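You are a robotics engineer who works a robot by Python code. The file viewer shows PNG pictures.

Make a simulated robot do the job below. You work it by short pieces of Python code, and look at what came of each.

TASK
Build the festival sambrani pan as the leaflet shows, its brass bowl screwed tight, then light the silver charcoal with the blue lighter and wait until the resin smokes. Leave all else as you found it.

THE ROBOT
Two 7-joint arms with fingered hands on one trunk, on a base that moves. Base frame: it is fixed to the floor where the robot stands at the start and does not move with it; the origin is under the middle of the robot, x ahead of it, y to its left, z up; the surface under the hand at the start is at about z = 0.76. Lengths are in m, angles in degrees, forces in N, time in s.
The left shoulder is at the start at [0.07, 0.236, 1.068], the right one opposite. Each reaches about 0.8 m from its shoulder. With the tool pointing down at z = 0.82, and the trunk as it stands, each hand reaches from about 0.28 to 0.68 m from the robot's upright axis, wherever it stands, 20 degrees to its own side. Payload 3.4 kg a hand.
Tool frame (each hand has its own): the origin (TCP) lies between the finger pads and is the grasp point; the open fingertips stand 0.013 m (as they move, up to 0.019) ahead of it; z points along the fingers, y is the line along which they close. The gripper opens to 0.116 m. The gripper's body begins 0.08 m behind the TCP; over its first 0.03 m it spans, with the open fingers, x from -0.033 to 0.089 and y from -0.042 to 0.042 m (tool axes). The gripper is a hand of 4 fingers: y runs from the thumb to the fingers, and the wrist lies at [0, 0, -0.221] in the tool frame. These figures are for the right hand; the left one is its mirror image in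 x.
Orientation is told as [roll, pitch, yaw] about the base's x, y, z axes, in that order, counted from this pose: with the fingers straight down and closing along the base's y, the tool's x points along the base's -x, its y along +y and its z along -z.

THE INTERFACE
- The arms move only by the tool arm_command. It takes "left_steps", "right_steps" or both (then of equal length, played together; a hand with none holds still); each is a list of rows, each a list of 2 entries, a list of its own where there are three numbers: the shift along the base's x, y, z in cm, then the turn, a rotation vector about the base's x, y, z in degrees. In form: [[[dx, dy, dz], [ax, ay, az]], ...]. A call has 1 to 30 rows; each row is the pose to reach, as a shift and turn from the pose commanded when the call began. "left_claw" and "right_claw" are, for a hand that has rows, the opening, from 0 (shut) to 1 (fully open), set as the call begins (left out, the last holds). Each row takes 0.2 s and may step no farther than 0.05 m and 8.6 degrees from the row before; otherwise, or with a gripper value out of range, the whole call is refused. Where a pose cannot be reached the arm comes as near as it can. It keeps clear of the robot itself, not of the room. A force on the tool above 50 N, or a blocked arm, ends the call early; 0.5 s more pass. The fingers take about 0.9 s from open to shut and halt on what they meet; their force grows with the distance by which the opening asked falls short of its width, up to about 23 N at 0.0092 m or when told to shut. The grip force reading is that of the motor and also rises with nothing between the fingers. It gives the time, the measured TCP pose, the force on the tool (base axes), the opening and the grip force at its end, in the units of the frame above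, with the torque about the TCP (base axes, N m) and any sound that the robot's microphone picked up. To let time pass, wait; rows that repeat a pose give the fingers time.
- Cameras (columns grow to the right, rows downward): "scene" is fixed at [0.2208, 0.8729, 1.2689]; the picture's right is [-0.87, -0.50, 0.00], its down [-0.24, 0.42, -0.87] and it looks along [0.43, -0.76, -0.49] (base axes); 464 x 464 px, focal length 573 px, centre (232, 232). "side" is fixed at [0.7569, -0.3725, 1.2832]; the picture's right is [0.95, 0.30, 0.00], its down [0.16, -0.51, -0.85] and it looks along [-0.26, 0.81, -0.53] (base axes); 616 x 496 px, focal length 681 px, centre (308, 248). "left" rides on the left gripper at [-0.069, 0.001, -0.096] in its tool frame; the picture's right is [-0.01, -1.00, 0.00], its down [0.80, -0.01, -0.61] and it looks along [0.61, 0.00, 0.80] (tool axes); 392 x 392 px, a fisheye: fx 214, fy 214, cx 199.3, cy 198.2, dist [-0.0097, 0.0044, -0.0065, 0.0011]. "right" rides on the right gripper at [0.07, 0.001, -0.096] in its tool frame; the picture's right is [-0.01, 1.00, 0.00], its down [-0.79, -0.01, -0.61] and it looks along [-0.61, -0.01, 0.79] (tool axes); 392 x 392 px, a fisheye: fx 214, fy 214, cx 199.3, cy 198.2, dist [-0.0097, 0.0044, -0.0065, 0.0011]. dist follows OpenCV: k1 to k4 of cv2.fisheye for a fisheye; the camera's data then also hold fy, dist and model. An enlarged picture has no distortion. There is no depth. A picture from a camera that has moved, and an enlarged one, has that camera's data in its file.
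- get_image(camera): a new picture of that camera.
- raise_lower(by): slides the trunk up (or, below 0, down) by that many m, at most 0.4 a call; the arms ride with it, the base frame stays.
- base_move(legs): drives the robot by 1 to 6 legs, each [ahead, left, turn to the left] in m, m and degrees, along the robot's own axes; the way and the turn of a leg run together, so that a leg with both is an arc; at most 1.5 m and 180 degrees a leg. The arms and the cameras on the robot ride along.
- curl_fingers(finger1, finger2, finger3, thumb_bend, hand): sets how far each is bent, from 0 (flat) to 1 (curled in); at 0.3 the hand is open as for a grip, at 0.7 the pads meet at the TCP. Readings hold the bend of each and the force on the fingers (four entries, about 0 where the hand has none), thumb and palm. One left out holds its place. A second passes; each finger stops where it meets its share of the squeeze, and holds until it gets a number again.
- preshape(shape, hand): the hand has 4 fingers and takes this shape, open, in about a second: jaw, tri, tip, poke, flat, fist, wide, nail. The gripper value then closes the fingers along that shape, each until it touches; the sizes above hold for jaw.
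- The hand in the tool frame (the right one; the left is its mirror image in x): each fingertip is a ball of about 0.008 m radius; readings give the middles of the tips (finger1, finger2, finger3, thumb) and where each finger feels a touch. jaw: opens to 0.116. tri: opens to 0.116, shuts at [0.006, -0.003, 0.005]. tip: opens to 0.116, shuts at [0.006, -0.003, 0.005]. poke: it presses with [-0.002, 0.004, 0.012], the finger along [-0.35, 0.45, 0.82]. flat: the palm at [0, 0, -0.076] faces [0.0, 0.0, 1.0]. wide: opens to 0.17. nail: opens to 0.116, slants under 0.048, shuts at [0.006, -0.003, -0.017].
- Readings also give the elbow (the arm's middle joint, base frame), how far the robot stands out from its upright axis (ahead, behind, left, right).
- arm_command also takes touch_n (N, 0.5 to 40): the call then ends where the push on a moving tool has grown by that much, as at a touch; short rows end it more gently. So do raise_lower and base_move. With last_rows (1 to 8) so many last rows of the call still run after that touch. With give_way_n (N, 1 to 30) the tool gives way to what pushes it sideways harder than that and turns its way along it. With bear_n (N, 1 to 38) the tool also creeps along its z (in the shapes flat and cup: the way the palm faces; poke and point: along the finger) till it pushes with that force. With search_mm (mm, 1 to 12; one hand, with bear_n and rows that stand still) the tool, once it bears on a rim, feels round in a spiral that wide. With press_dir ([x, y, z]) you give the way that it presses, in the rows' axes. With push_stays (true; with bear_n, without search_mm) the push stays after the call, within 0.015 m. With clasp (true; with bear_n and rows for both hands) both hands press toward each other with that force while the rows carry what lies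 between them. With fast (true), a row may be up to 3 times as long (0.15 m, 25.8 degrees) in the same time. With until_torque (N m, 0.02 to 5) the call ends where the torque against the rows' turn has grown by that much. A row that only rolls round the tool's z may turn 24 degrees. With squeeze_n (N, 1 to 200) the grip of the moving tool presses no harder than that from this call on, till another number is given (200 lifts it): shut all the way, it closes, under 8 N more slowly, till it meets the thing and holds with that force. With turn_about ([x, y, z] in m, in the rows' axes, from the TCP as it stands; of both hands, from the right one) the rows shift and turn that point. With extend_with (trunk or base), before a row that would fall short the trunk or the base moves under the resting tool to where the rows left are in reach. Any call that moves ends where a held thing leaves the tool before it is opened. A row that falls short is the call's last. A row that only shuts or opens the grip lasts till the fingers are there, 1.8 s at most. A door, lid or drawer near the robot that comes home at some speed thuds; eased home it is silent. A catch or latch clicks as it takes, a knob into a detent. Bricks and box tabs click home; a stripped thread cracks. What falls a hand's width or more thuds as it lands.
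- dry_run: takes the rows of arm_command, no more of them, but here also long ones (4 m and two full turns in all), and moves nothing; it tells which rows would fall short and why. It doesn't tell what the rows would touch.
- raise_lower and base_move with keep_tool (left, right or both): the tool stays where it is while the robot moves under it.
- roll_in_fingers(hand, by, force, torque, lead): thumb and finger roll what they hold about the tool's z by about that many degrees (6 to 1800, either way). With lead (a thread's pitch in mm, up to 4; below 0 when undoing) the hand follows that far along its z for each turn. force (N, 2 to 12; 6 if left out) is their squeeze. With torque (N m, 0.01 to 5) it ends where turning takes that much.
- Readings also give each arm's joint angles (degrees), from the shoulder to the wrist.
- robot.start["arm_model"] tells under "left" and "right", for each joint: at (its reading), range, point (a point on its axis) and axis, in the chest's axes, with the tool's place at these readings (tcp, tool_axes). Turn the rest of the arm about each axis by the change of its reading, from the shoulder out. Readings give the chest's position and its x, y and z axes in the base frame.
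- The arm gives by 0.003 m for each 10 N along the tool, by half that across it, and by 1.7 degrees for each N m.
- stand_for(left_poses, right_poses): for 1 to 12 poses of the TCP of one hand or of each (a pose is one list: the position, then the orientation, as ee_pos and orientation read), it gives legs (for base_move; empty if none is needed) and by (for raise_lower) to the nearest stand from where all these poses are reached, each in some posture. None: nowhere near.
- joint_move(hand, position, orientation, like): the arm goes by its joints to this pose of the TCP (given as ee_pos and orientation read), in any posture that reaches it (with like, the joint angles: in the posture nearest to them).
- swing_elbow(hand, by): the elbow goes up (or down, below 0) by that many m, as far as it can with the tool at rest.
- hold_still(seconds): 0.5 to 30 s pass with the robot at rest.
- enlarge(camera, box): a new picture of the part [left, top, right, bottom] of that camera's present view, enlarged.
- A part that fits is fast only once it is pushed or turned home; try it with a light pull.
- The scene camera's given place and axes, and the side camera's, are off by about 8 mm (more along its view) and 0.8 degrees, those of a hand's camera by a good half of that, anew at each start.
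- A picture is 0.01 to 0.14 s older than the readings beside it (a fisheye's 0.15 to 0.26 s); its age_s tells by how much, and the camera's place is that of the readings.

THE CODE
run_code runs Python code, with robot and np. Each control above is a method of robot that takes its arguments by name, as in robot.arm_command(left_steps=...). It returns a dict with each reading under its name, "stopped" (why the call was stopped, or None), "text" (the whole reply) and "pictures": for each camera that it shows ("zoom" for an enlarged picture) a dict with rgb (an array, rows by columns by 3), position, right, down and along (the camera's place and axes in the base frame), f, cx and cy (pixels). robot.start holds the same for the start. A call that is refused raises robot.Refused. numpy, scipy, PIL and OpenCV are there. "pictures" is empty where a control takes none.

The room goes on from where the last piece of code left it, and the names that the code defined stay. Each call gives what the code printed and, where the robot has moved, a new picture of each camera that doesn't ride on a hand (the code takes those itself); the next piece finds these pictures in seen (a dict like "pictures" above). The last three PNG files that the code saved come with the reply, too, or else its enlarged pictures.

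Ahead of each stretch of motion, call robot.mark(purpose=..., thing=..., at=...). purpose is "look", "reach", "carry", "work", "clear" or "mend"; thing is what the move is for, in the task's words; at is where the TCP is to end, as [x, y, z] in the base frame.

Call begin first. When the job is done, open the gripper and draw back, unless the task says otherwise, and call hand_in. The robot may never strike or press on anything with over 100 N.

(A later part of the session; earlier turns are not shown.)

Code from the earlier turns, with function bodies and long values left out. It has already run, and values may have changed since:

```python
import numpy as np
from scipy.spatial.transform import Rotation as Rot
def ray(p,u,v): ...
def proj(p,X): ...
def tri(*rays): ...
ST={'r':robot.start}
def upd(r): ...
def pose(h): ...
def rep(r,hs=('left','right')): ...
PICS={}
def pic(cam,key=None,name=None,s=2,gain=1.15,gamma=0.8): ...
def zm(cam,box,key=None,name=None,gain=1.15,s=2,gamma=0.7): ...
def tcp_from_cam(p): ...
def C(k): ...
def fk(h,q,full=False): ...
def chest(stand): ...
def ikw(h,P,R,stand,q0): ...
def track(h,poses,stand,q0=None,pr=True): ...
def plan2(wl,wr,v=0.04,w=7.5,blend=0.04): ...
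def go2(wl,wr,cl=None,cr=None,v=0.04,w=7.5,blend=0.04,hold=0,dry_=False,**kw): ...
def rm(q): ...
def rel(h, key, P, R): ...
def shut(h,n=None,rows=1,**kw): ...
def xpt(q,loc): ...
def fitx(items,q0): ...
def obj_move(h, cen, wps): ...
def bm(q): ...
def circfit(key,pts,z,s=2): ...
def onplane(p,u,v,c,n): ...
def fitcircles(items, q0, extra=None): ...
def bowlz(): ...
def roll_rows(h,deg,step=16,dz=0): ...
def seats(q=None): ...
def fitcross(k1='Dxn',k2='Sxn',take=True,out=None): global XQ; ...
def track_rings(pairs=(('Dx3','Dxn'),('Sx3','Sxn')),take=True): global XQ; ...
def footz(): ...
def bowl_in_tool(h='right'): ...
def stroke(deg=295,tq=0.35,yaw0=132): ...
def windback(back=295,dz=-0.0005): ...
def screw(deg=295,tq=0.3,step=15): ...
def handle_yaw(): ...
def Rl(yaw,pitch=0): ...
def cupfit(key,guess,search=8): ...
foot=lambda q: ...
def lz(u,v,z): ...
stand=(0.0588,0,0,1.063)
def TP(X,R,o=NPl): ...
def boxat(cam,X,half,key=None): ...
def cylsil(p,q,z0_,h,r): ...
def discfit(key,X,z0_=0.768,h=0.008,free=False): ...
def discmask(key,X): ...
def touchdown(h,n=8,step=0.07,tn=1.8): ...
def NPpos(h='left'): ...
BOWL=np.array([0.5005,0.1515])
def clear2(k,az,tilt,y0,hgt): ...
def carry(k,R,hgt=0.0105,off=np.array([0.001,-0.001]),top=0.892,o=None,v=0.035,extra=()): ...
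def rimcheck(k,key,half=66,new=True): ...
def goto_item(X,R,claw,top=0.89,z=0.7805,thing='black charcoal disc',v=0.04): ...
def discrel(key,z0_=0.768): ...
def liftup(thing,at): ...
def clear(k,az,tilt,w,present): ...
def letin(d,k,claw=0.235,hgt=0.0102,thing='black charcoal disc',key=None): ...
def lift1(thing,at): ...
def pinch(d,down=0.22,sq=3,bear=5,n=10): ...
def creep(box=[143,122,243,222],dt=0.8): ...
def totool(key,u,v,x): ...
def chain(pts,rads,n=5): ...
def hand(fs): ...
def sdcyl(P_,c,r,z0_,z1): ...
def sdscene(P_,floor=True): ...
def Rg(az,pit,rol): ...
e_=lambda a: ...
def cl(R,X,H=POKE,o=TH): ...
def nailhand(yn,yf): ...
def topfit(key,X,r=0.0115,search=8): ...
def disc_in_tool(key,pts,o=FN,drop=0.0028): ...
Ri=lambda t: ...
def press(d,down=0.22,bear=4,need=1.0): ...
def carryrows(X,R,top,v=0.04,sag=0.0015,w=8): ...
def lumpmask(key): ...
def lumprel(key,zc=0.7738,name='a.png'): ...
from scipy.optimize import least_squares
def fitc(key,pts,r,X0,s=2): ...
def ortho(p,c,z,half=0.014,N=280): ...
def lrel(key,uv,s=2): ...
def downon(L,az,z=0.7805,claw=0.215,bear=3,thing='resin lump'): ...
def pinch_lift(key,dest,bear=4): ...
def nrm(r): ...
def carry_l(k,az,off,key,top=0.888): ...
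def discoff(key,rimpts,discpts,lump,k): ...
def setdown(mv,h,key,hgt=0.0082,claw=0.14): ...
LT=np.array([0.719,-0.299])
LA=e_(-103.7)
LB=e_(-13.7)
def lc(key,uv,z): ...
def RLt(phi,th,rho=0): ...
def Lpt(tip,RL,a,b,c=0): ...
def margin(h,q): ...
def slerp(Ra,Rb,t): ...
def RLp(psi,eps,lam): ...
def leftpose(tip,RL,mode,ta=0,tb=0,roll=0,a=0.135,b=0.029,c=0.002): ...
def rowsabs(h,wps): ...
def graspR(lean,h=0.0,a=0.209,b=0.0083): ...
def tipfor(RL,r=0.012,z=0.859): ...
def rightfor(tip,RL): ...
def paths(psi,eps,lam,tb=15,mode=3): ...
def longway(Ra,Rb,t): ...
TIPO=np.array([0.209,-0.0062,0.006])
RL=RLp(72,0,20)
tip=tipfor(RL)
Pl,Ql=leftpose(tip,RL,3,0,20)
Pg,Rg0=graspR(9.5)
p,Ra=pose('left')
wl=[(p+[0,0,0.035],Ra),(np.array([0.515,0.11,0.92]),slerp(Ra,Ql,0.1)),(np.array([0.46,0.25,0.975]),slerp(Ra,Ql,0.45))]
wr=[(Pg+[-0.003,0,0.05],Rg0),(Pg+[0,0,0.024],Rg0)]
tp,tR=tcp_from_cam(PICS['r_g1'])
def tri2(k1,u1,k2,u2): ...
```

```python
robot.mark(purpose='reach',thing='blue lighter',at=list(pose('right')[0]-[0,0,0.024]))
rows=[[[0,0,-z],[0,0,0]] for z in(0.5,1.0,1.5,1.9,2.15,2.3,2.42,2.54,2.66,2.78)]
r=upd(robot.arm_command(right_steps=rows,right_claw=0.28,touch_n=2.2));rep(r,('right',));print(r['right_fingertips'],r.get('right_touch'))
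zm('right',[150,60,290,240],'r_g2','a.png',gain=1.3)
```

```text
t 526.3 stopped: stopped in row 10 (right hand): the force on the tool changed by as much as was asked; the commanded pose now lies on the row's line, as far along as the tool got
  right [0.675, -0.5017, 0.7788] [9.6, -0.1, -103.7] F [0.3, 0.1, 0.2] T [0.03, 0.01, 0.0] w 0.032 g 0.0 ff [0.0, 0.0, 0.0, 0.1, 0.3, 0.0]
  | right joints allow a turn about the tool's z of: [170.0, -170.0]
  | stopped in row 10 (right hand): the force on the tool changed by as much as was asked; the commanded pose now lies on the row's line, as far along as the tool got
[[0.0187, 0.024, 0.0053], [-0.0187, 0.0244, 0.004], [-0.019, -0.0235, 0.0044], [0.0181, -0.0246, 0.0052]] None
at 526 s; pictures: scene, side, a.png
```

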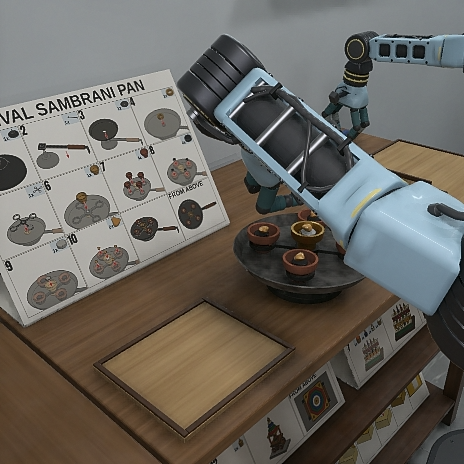

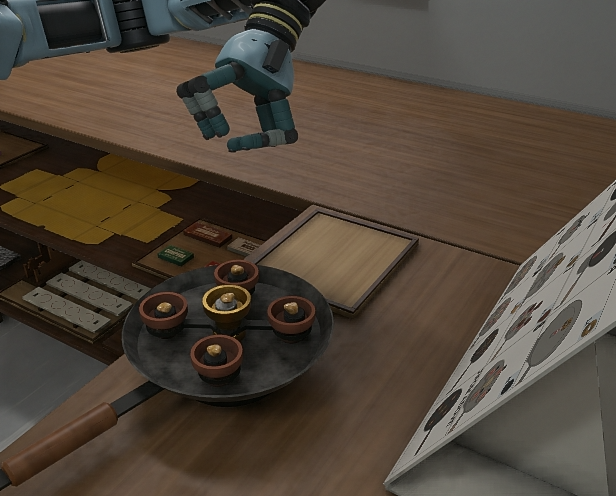

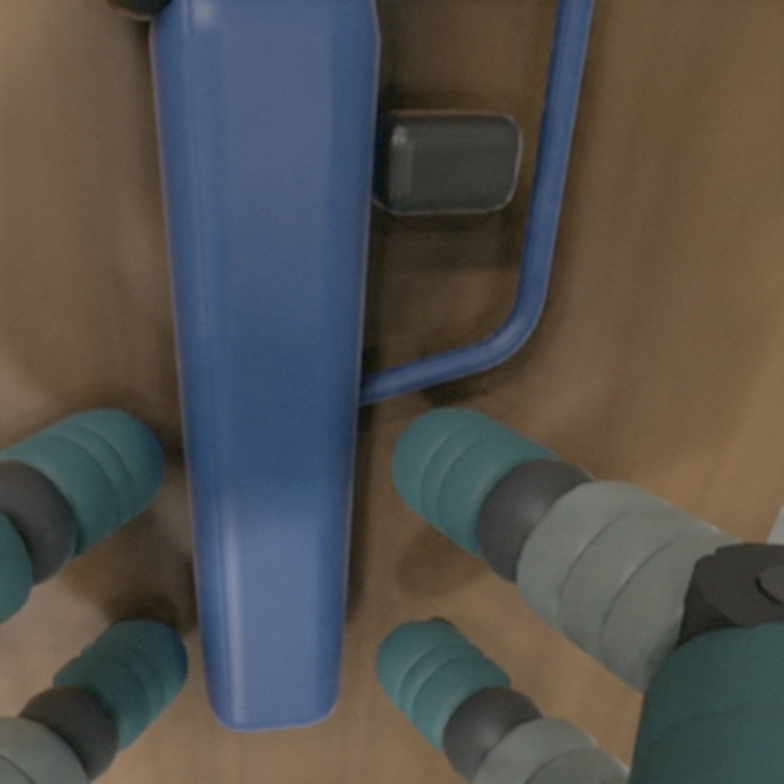

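```python
GP=pose('right')
r=upd(robot.arm_command(right_steps=[[[0,0,0],[0,0,0]]],right_claw=0.0,squeeze_n=200));rep(r,('right',));print(r['right_fingertips'],r.get('right_touch'))
zm('right',[150,60,290,240],'r_g3','a.png',gain=1.3)
pic('right','r_g3f','b.png',gain=1.3)
```

```text
t 527.6 stopped: None
  right [0.6751, -0.5018, 0.7785] [9.6, -0.2, -103.6] F [0.7, -0.3, -0.5] T [-0.03, 0.03, 0.01] w 0.0195 g 22.9 ff [21.7, 20.2, 19.4, 0.1, 22.5, 0.0]
  | right joints allow a turn about the tool's z of: [170.0, -170.0]
[[0.0187, 0.0166, 0.0042], [-0.019, 0.0176, 0.0037], [-0.0189, -0.017, 0.0036], [0.0174, -0.0161, 0.0043]] [[0.0194, 0.0128, 0.0043], [-0.0196, 0.0128, 0.0038], [-0.019, -0.0116, 0.005], [0.0175, -0.0121, 0.0043]]
at 528 s; pictures: scene, side, a.png, b.png
```

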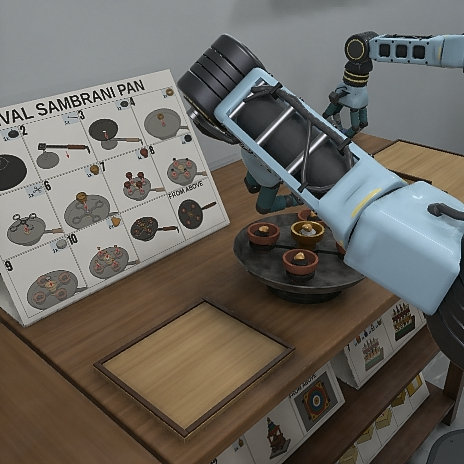

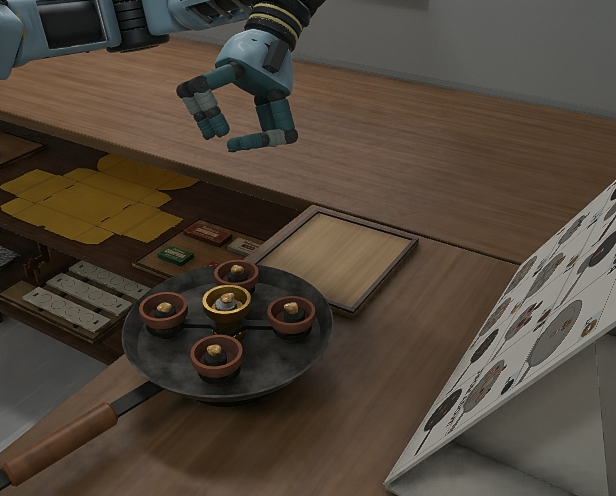

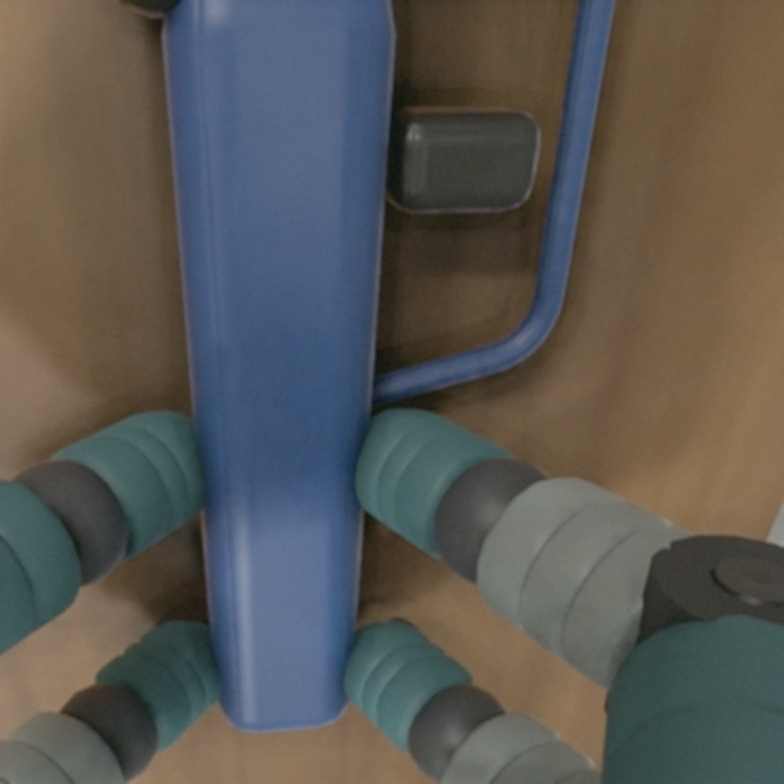

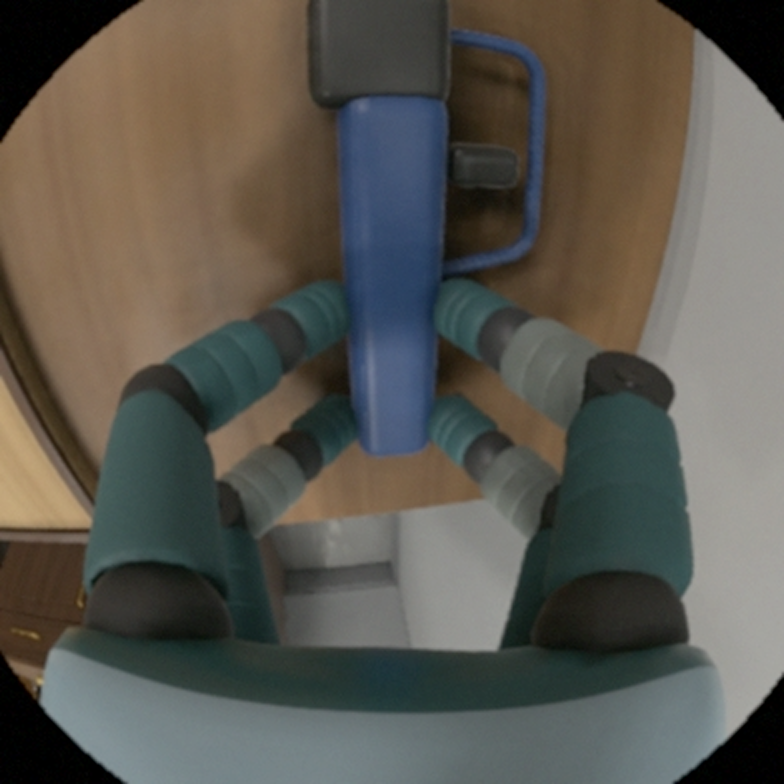

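```python
GP=pose('right');Pg,Rg0=GP
TIPO=np.array([0.209,-0.006,0.008])
RL=RLp(72,0,20);tip=tipfor(RL)
print(longway(Rg0,RL,1)[1:])
Rt=lambda t:longway(Rg0,RL,t)[0]
W=[(0.14,[0.56,-0.43,1.135]),(0.36,[0.50,-0.31,1.15]),(0.58,[0.45,-0.20,1.14]),(0.78,[0.40,-0.10,1.125])]
wr=[(Pg+[-0.004,0.002,0.03],Rg0),(Pg+[-0.025,0.01,0.08],Rt(0.02))]+[(np.array(w)+0.221*Rt(t)[:,2],Rt(t)) for t,w in W]
Rend=Rt(0.94);wr.append((tip+[0.0,-0.012,0.045]-Rend@TIPO,Rend))
q=np.array(ST['r']['right_joint angles'])
for P,R in wr:
    q,ep,er=ikw('right',P,R,stand,q);c,Rz=chest(stand)
    print('  ',q.round(0),'%.3f'%ep,'el',(c+fk('right',q,True)[3][3]).round(2),'tcp',P.round(2),'tip',(P+R@TIPO).round(3))
Pl,Ql=leftpose(tip,RL,3,0,20)
p,Ra=pose('left');wl=[((p+Pl-0.07*Ql[:,2])/2+[0,0.01,0.01],slerp(Ra,Ql,0.5)),(Pl-0.07*Ql[:,2]+[0,0,0.005],Ql)]
o=track('left',wl+[(Pl,Ql)],stand)
a,b=plan2(wl,wr,0.042,8.0,0.05);print(len(a))
if len(a)<=30: print(robot.dry_run(left_steps=a,right_steps=b)['text'])
```

```text
(np.float64(184.2905873120591), array([-0.3656, -0.6277,  0.6873]))
   [ 78.  44. -67.  36.  72. -82.   3.] 0.000 el [ 0.34 -0.41  1.03] tcp [ 0.67 -0.5   0.81] tip [ 0.716 -0.296  0.799]
   [ 76.  55. -62.  58.  71. -88.  10.] 0.000 el [ 0.3  -0.45  1.03] tcp [ 0.65 -0.49  0.86] tip [ 0.686 -0.286  0.846]
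   [ 75.  64. -57.  81.  68. -84.   7.] 0.000 el [ 0.27 -0.47  1.04] tcp [ 0.66 -0.45  0.94] tip [ 0.647 -0.248  0.9  ]
   [ 73.  65. -54. 108.  55. -68.   3.] 0.000 el [ 0.27 -0.47  1.04] tcp [ 0.68 -0.31  1.02] tip [ 0.608 -0.142  0.913]
   [ 70.  53. -53. 122.  37. -57.  -8.] 0.000 el [ 0.31 -0.44  1.02] tcp [ 0.65 -0.12  1.09] tip [ 0.581 -0.034  0.913]
   [ 65.  32. -54. 128.  24. -52. -31.] 0.000 el [ 0.36 -0.36  0.98] tcp [0.56 0.05 1.12] tip [0.544 0.076 0.914]
   [ 58.  19. -58. 132.  24. -48. -60.] 0.000 el [ 0.37 -0.3   0.94] tcp [0.44 0.15 1.11] tip [0.489 0.143 0.904]
    left [0.421 0.264 1.009] [  20.   39.   22.  105.  125. -115.  -76.] err 0.0000 0.0 elbow [0.23 0.42 0.88]
    left [0.381 0.259 1.029] [  10.   14.   42.  117.  129. -112.  -55.] err 0.0000 0.0 elbow [0.2  0.32 0.81]
    left [0.382 0.19  1.032] [   5.   11.   32.  127.  124. -101.  -58.] err 0.0000 0.0 elbow [0.18 0.31 0.8 ]
25
every row is in reach
left fingertips at the last pose, as now bent (base frame): [[0.358, 0.278, 1.036], [0.394, 0.279, 1.049], [0.404, 0.277, 1.019], [0.368, 0.274, 1.006]]
right fingertips at the last pose, as now bent (base frame): [[0.43, 0.163, 1.084], [0.423, 0.166, 1.122], [0.453, 0.151, 1.129], [0.459, 0.149, 1.092]]
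at 528 s; pictures: scene, side
```

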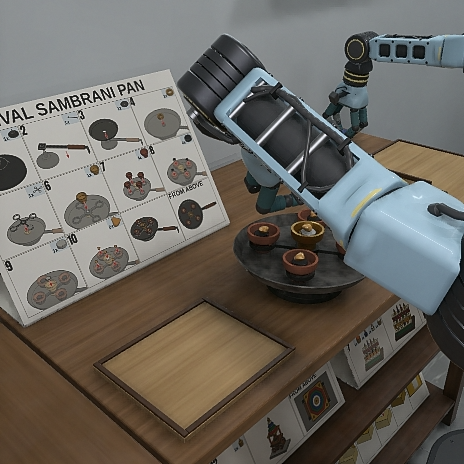

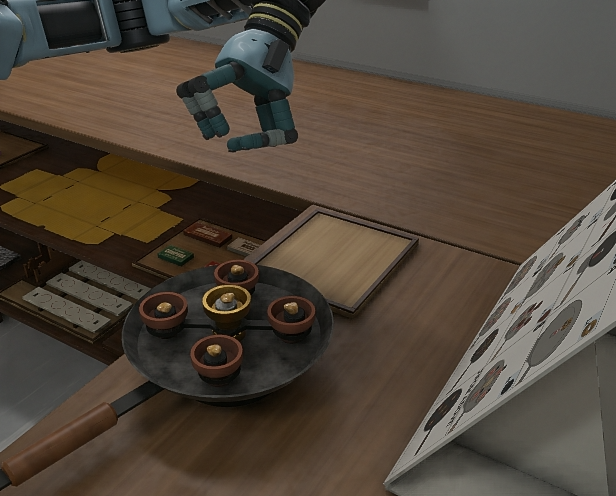

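```python
T_=np.array([Pg+np.array(d)/100+Rot.from_rotvec(np.radians(w)).as_matrix()@Rg0@TIPO for d,w in b]);print(T_[:,2].round(3), T_[:,1].round(2))
assert T_[T_[:,1]>-0.1][:,2].min()>0.895
robot.mark(purpose='carry',thing='blue lighter',at=list(wr[-1][0]))
r=upd(robot.arm_command(left_steps=a+[a[-1]],right_steps=b+[b[-1]],left_claw=1.0));rep(r)
print(r['left_joint angles'],r['right_joint angles'],r['left_elbow'],r['right_elbow'],r['left_fingertips'],r['right_fingertips'])
pic('right','r_h1','a.png',gain=1.3);pic('left','l_h1','b.png',gain=1.3)
```

```text
[0.788 0.822 0.855 0.877 0.892 0.902 0.906 0.909 0.911 0.912 0.912 0.911
 0.91  0.911 0.911 0.911 0.909 0.909 0.91  0.911 0.909 0.906 0.904 0.904
 0.904] [-0.3  -0.29 -0.28 -0.26 -0.25 -0.23 -0.21 -0.19 -0.17 -0.15 -0.13 -0.11
 -0.08 -0.06 -0.04 -0.02 -0.    0.02  0.05  0.07  0.09  0.1   0.12  0.14
  0.14]
t 534.8 stopped: None
  left [0.3824, 0.259, 1.0294] [97.1, 18.9, -176.9] F [0.2, -0.5, -0.3] T [0.0, 0.05, -0.02] w 0.1159 g 0.1 ff [0.0, 0.0, 0.0, 0.1, 0.0, 0.1]
  right [0.4401, 0.1534, 1.1055] [-94.5, -78.1, 158.5] F [1.0, -0.5, -0.2] T [0.01, 0.04, 0.02] w 0.0195 g 22.5 ff [21.6, 19.7, 19.7, 0.0, 21.5, 0.0]
  | left joints allow a turn about the tool's z of: [110.0, -270.0]
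  | right joints allow a turn about the tool's z of: [190.0, -260.0]
[-16.4, 43.6, 35.2, 116.8, 149.0, -89.9, -82.3] [90.7, 30.1, -83.7, 132.5, 9.0, -38.4, -18.0] [0.1009, 0.4375, 0.8856] [0.3818, -0.3465, 1.0772] [[-0.0185, 0.0662, 0.0043], [0.0186, 0.0661, 0.0051], [0.0194, -0.0666, 0.0059], [-0.0195, -0.0657, 0.0047]] [[0.0187, 0.0166, 0.0042], [-0.019, 0.0176, 0.0037], [-0.0186, -0.0161, 0.0048], [0.0174, -0.0161, 0.0043]]
at 535 s; pictures: scene, side, a.png, b.png
```

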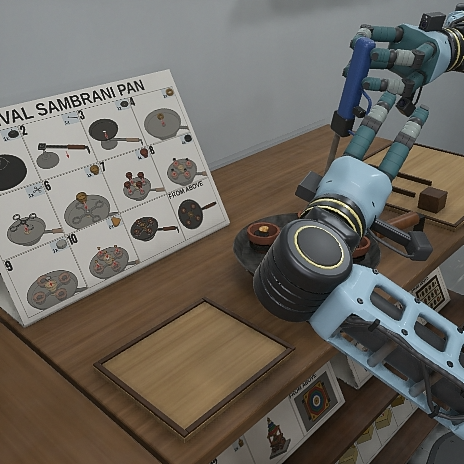

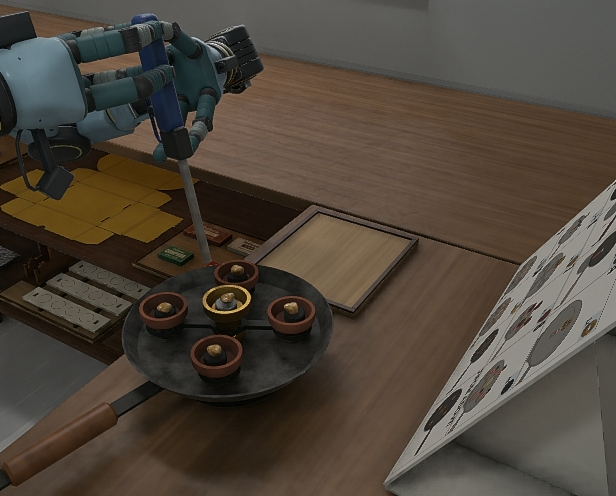

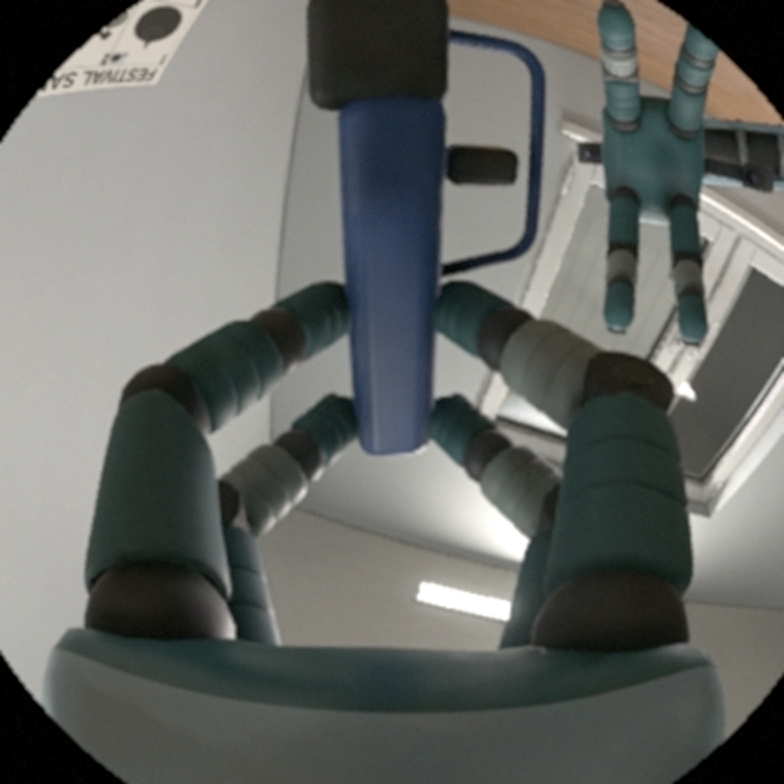

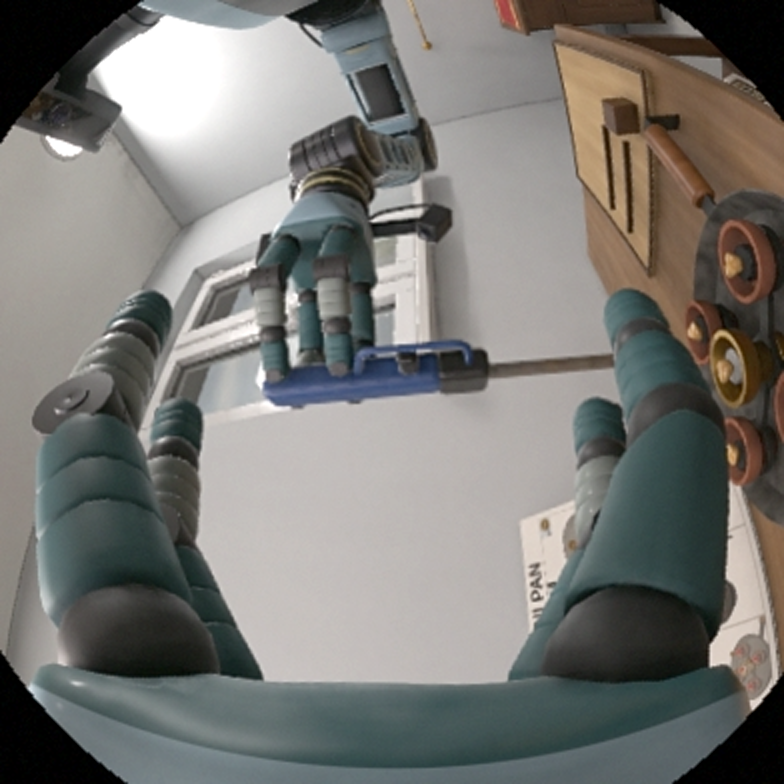

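```python
zm('side',[150,145,290,335],'s_h1','a.png',gain=1.6,s=2)
zm('scene',[305,35,400,185],'c_h1','b.png',gain=1.6,s=2)
zm('left',[215,120,392,240],'l_h1z','c.png',gain=1.4,s=2)
p,R=pose('right');X=p+R@TIPO;X2=p+R@(TIPO-[0.107,0,0]);print(X,X2)
for k in('s_h1','c_h1','l_h1z'): print(k,proj(C(k),X)*2,proj(C(k),X2)*2,proj(C(k),[*BOWL,0.855])*2)
```

```text
[0.489  0.1422 0.9024] [0.4684 0.1503 1.0071]
s_h1 [563.699  624.8555] [432.8688  95.7379] [654.2455 806.8468]
c_h1 [ 257.3798 1022.5576] [365.2143 625.9791] [ 184.8327 1202.22  ]
l_h1z [378.7995 413.0352] [ 94.5615 439.0638] [536.9375 425.3557]
at 535 s; pictures: a.png, b.png, c.png
```

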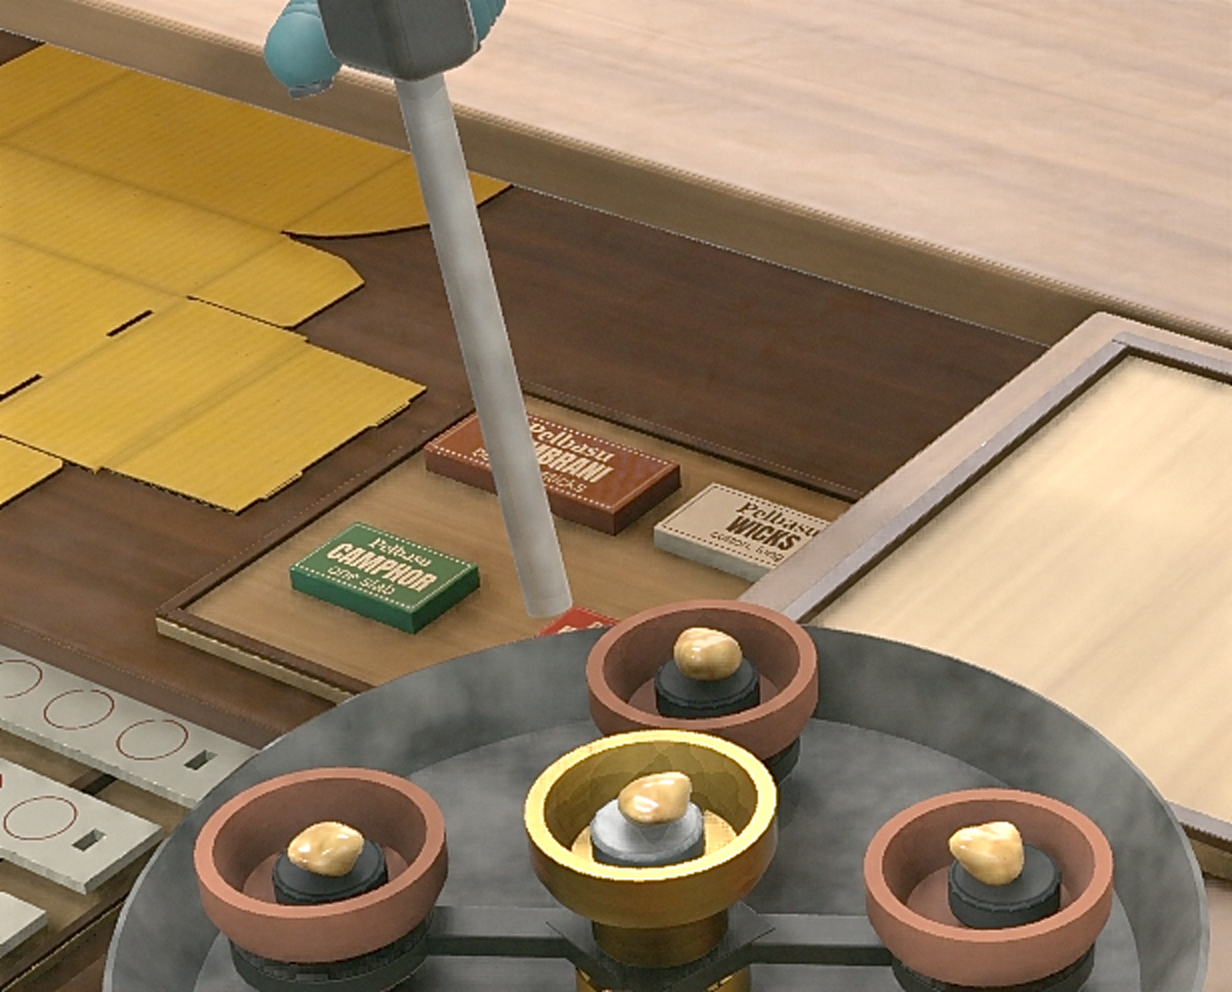

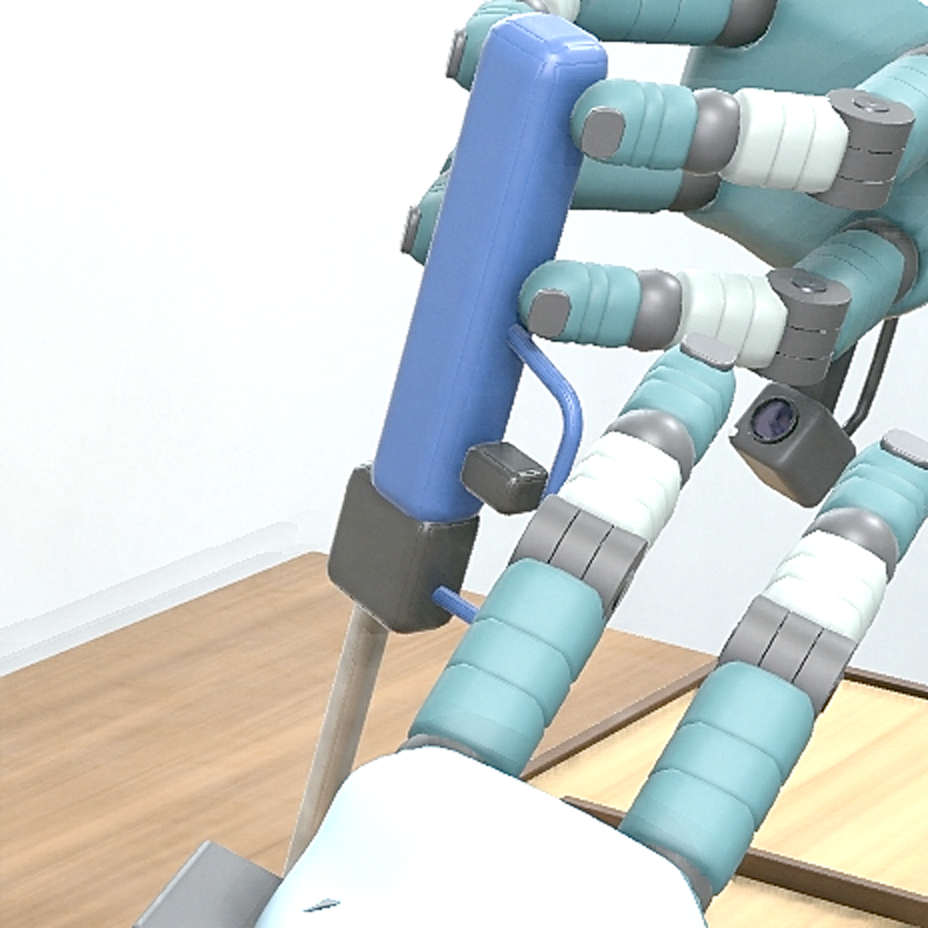

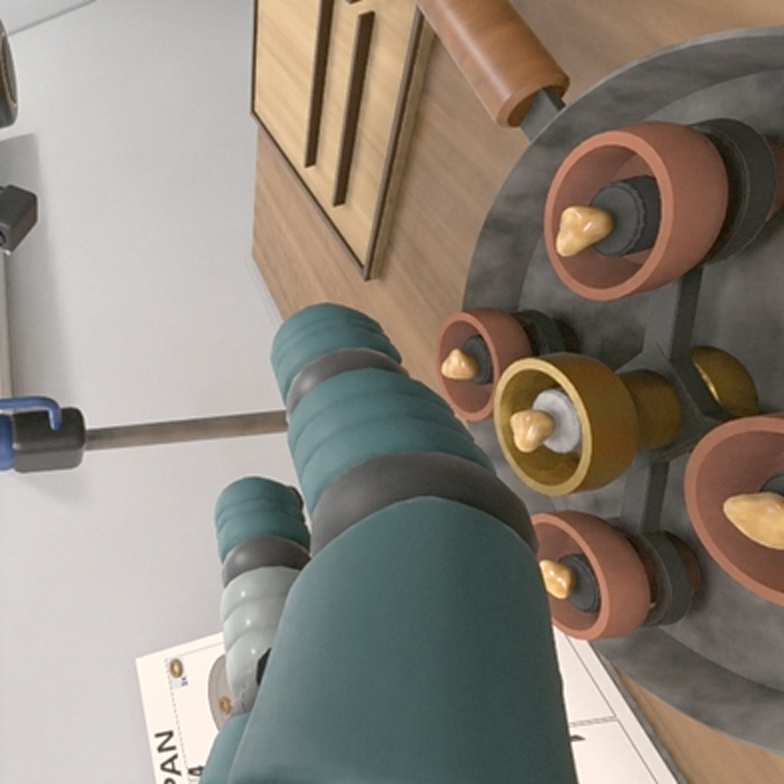

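```python
def plane(key,u1,u2):
    o,d1=ray(C(key),u1[0]/2,u1[1]/2);o,d2=ray(C(key),u2[0]/2,u2[1]/2);n=np.cross(d1,d2);return o,n/np.linalg.norm(n)
PLN=[plane('s_h1',(420,84),(550,606)),plane('c_h1',(369,628),(307,832)),plane('l_h1z',(90,438),(285,421))]
p,R=pose('right')
def res(q):
    T=q[:3];d=np.array([q[3],q[4],1]);d/=np.linalg.norm(d);B=T+0.107*d;out=[]
    for (o,n),w in zip(PLN,(1,1,0.6)):
        out+=[w*(T-o)@n*1000,w*(B-o)@n*1000]
    out+=list((proj(C('s_h1'),T)*2-[550,606])/5)
    out+=list((proj(C('c_h1'),B)*2-[373,612])/8)
    out+=list((proj(C('l_h1z'),B)*2-[84,438])/8)
    d0=-R[:,0];out+=list((d-d0)*100)
    return out
s=least_squares(res,[0.487,0.143,0.905,-0.2,0.07],x_scale=0.001);print(s.x,np.round(s.fun,1))
Tq=s.x[:3];print('tip in tool',R.T@(Tq-p))
X,e=tri(*[ray(C(k),u[0]/2,u[1]/2) for k,u in(('s_h1',(651,806)),('l_h1z',(536,425)))]);print('bowl',X,e)
X,e=tri(*[ray(C(k),u[0]/2,u[1]/2) for k,u in(('s_h1',(648,830)),('l_h1z',(555,421)))]);print('disc top',X,e)
X,e=tri(*[ray(C(k),u[0]/2,u[1]/2) for k,u in(('s_h1',(656,798)),('l_h1z',(532,430)))]);print('lump',X,e)
zm('right',[190,0,300,110],'r_h1z','a.png',gain=1.5)
zm('left',[160,145,260,215],'l_h1g','b.png',gain=1.5)
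```

```text
[ 0.4883  0.1407  0.9071 -0.2017  0.0785] [-0.9 -0.5 -2.   0.3 -0.5 -0.4  1.   0.3  0.2 -0.9 -0.2 -0.1 -0.5  0.1
 -0.1]
tip in tool [ 0.2043 -0.007   0.0064]
bowl [0.5001 0.1514 0.8553] [0.0002, 0.0002]
disc top [0.4996 0.151  0.8496] [0.0006, 0.0006]
lump [0.501  0.1524 0.8568] [0.0004, 0.0004]
at 535 s; pictures: a.png, b.png
```

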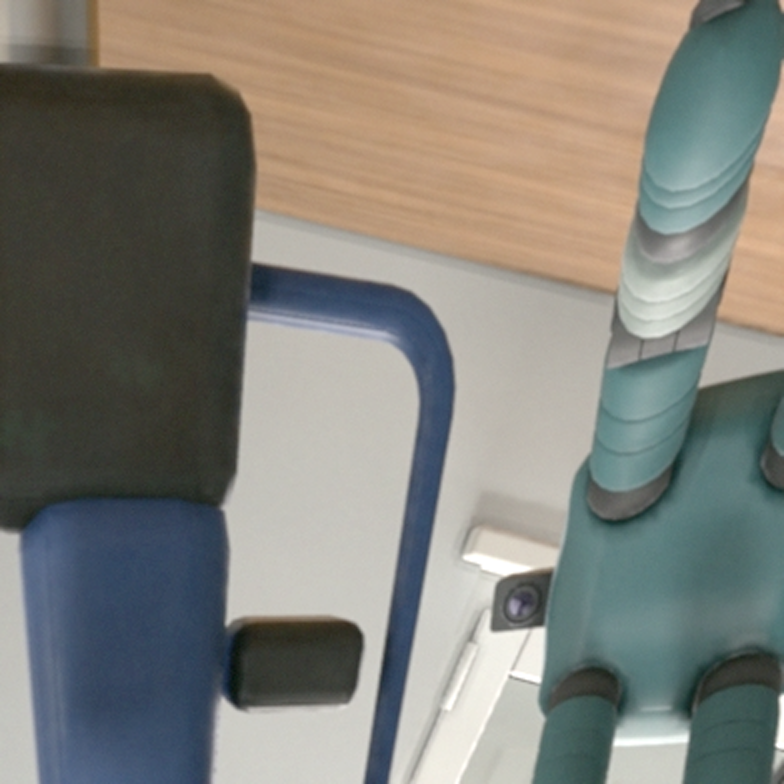

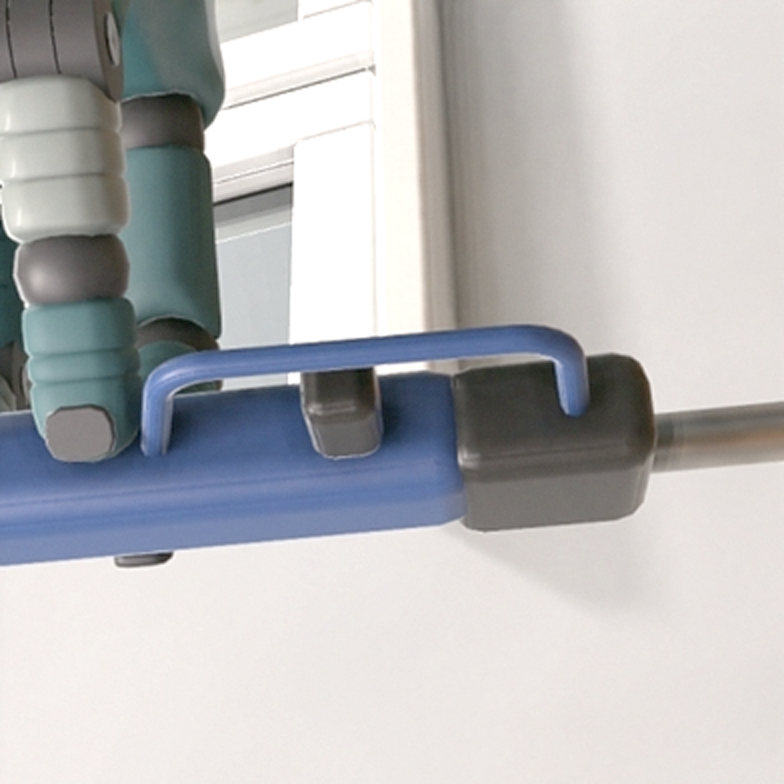

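```python
p,R=pose('right');tp,tR=tcp_from_cam(PICS['r_h1z'])
obs={'front junction':[('r_h1z',(250,294)),('l_h1g',(572,412))],
     'front corner':[('r_h1z',(415,318)),('l_h1g',(557,341))],
     'rear junction':[('r_h1',(443,271)),('l_h1g',(155,450))],
     'rear corner':[('r_h1',(527,248)),('l_h1g',(175,369))],
     'trig end':[('r_h1z',(358,660)),('l_h1g',(339,392))]}
for k,v in obs.items():
    X,e=tri(*[ray(C(kk),u[0]/2,u[1]/2) for kk,u in v]);print(k,X,e,'tool',np.round(tR.T@(X-tp)*1000,1))
for k,u in(('front junction',(440,597)),('rear junction',(515,333))):
    X,e=tri(ray(C('c_h1'),u[0]/2,u[1]/2),*[ray(C(kk),w[0]/2,w[1]/2) for kk,w in obs[k]]);print(k,X,e)
print(p,tp)
# in-plane (right camera only) at tool z=0.008
pp=C('r_h1z')
def intool(key,uv,zt):
    tp,tR=tcp_from_cam(PICS[key]);o,d=ray(C(key),uv[0]/2,uv[1]/2);o=tR.T@(o-tp);d=tR.T@d;return np.round((o+d*(zt-o[2])/d[2])*1000,1)
for nm,uv,z in(('wire front inner',(320,331),0.008),('wire outer inner',(410,470),0.008),('head side',(240,420),0.0),('body side',(228,560),0.0),('trig front',(295,618),0.004),('trig outer',(362,650),0.004),('trig rear',(295,708),0.003)):
    print(nm,intool('r_h1z',uv,z))
```

```text
front junction [0.4501 0.1634 1.0194] [0.0001, 0.0001] tool [87.5 13.1 11.8]
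front corner [0.4343 0.1694 1.0179] [0.0001, 0.0001] tool [85.4 29.9 10.3]
rear junction [0.4386 0.1668 1.0777] [0.001, 0.001] tool [27.9 12.6 10.8]
rear corner [0.421  0.1758 1.0661] [0.001, 0.001] tool [35.2 34.3 11.1]
trig end [0.4298 0.1765 1.0465] [0.0009, 0.0009] tool [56.  31.  15.3]
front junction [0.4496 0.1623 1.0199] [0.0012, 0.0002, 0.0011]
rear junction [0.4383 0.166  1.0782] [0.0013, 0.0005, 0.0017]
[0.4401 0.1534 1.1055] [0.4396 0.1537 1.1075]
wire front inner [84.1 20.   8. ]
wire outer inner [73.6 31.5  8. ]
head side [76.7 11.7  0. ]
body side [65.8 11.4  0. ]
trig front [60.4 20.   4. ]
trig outer [57.2 28.4  4. ]
trig rear [51.3 21.1  3. ]
at 535 s; pictures: none, as the robot has not moved
```

```python
TIPO=np.array([0.2052,-0.007,0.0064]);GAP=np.array([0.073,0.022,0.012])
DISC=np.array([0.4996,0.151,0.8496])
tipT=np.array([*(DISC[:2]+0.013*e_(166)),0.8625]);PR=tipT-RL@TIPO
_,Ql=leftpose(tipT,RL,3,8,18);F3=np.array([0.019,-0.0663,0.005])
G=PR+RL@GAP
def lpose(X): return X-Ql@F3,Ql
wr=[(PR+[0,0,0.018],slerp(pose('right')[1],RL,0.85)),(PR,RL)]
wl=[lpose(G-0.045*Ql[:,2]+[0,0,0.003]),lpose(G-0.026*Ql[:,2])]
go2(wl,wr,v=0.012,w=3,blend=0.01,dry_=True)
r=robot.dry_run(left_steps=rowsabs('left',[wl[0],wl[1],lpose(G),lpose(G-0.016*RL[:,0])]),right_steps=rowsabs('right',wr+[wr[-1]]*2));print(r['text'])
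print(G,PR)
```

```text
8 every row is in reach
left fingertips at the last pose, as now bent (base frame): [[0.345, 0.239, 1.082], [0.381, 0.24, 1.093], [0.42, 0.208, 0.971], [0.384, 0.207, 0.96]]
right fingertips at the last pose, as now bent (base frame): [[0.404, 0.179, 1.03], [0.392, 0.183, 1.066], [0.421, 0.173, 1.077], [0.433, 0.169, 1.042]]
every row is in reach
left fingertips at the last pose, as now bent (base frame): [[0.338, 0.215, 1.103], [0.374, 0.216, 1.114], [0.414, 0.184, 0.992], [0.377, 0.184, 0.981]]
right fingertips at the last pose, as now bent (base frame): [[0.404, 0.179, 1.03], [0.392, 0.183, 1.066], [0.421, 0.173, 1.077], [0.433, 0.169, 1.042]]
[0.4198 0.1819 0.9768] [0.412  0.1718 1.0529]
at 535 s; pictures: scene, side
```

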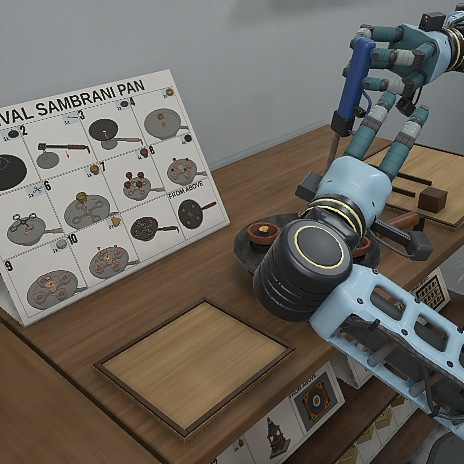

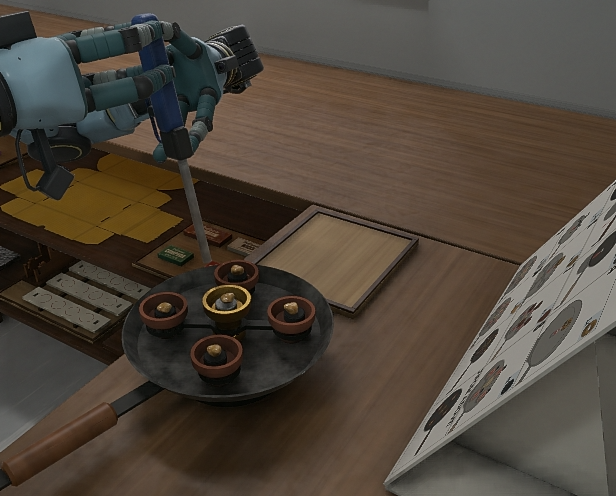

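```python
robot.mark(purpose='reach',thing='blue lighter at the silver charcoal',at=list(PR))
r=go2(wl,wr,v=0.012,w=3,blend=0.01,hold=1)
zm('side',[185,255,270,335],'s_h2','a.png',gain=1.4,s=2)
zm('right',[190,0,330,140],'r_h2','b.png',gain=1.5)
pic('left','l_h2','c.png',gain=1.3)
```

```text
t 537.0 stopped: None
  left [0.3838, 0.2281, 1.0254] [104.1, 17.5, -179.1] F [-0.5, -1.0, -0.1] T [-0.03, 0.01, -0.02] w 0.1159 g 0.0 ff [0.0, 0.1, 0.1, 0.0, 0.1, 0.0]
  right [0.4122, 0.1711, 1.0531] [-90.7, -70.0, 162.8] F [0.3, 1.1, -0.5] T [0.01, 0.01, 0.01] w 0.0195 g 22.9 ff [21.7, 19.7, 19.6, 0.0, 21.5, 0.0]
  | left joints allow a turn about the tool's z of: [110.0, -270.0]
  | right joints allow a turn about the tool's z of: [220.0, -250.0]
at 537 s; pictures: scene, side, a.png, b.png, c.png
```

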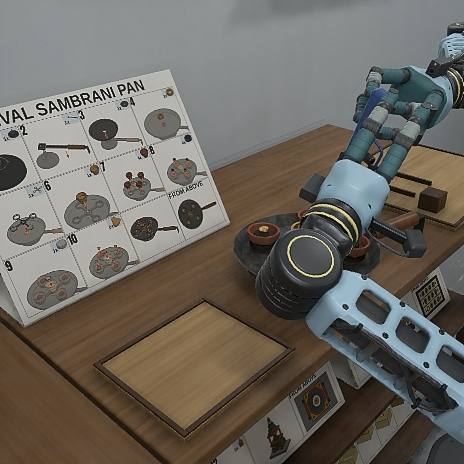

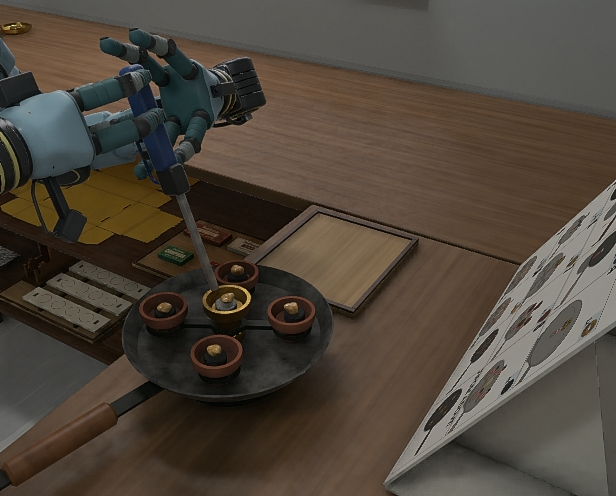

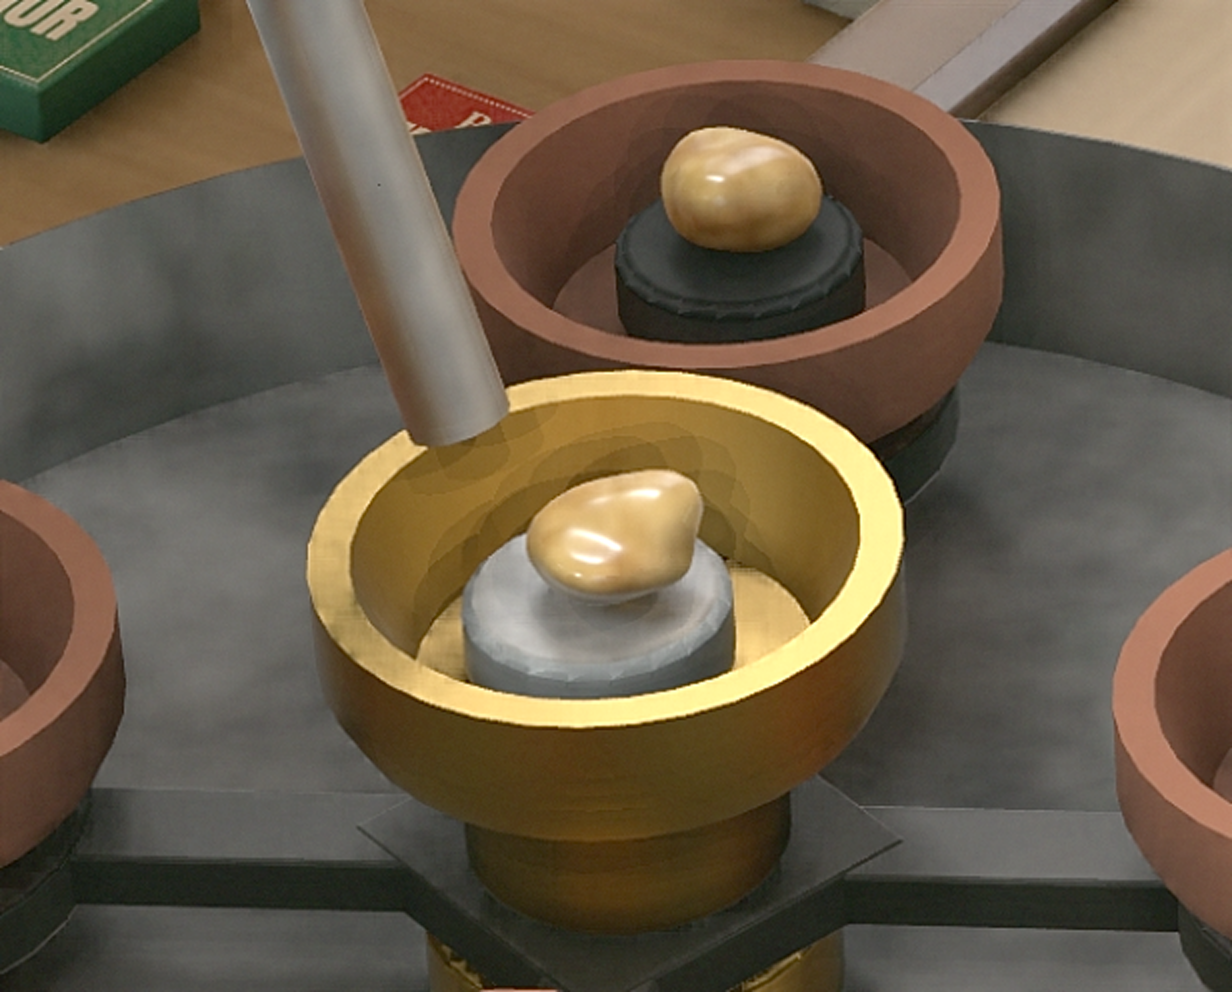

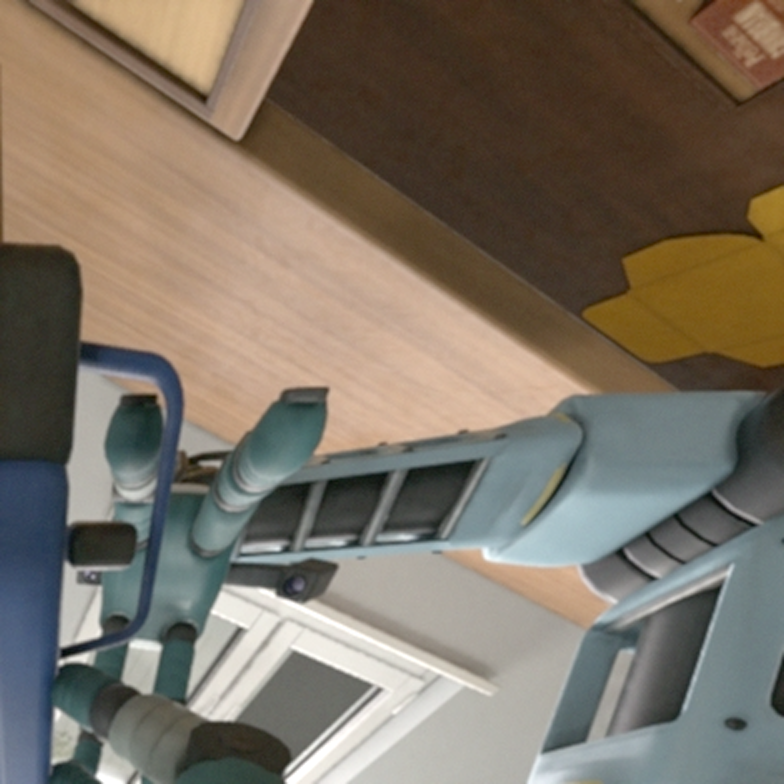

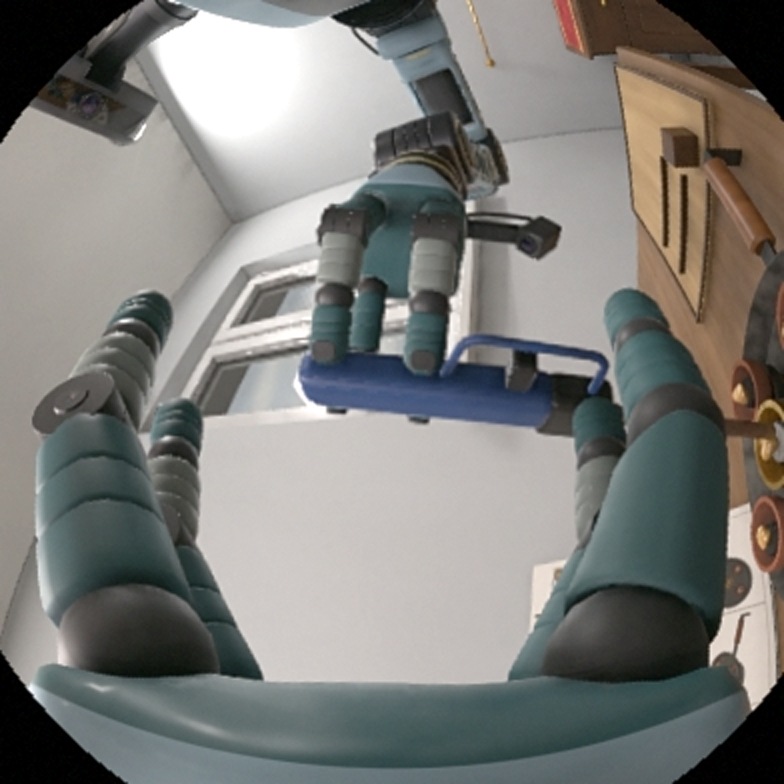

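```python
zm('left',[340,185,392,245],'l_h2t','a.png',gain=1.3)
zm('right',[215,20,285,100],'r_h2g','b.png',gain=1.6)
zm('left',[240,155,330,245],'l_h2g','c.png',gain=1.6)
tp,tR=tcp_from_cam(PICS['r_h2']);lp,lR=tcp_from_cam(PICS['l_h2g'])
f3=lp+lR@F3;print('finger3 by kinematics, right tool frame',np.round(tR.T@(f3-tp)*1000,1),'dir',np.round(tR.T@lR[:,2],3),'px',proj(C('r_h2'),f3)*2,proj(C('r_h2g'),f3)*2,proj(C('l_h2g'),f3)*2)
zz=(tR.T@(f3-tp))[2];print('seen',intool('r_h2',(134,437),zz))
p,R=pose('right');print('tip',p+R@TIPO,proj(C('s_h2'),p+R@TIPO)*2,proj(C('l_h2t'),p+R@TIPO)*2,'disc',proj(C('s_h2'),DISC)*2,proj(C('l_h2t'),DISC)*2)
```

```text
finger3 by kinematics, right tool frame [76.  30.5 36.6] dir [-0.14  -0.307 -0.941] px [126.9005 444.3785] [352.2164 351.6464] [460.4828 480.6915]
seen [77.5 32.1 36.6]
tip [0.4875 0.1544 0.8627] [479.6445 430.8995] [602.7249 398.7478] disc [605.8024 604.9635] [698.9982 448.7919]
at 537 s; pictures: a.png, b.png, c.png
```

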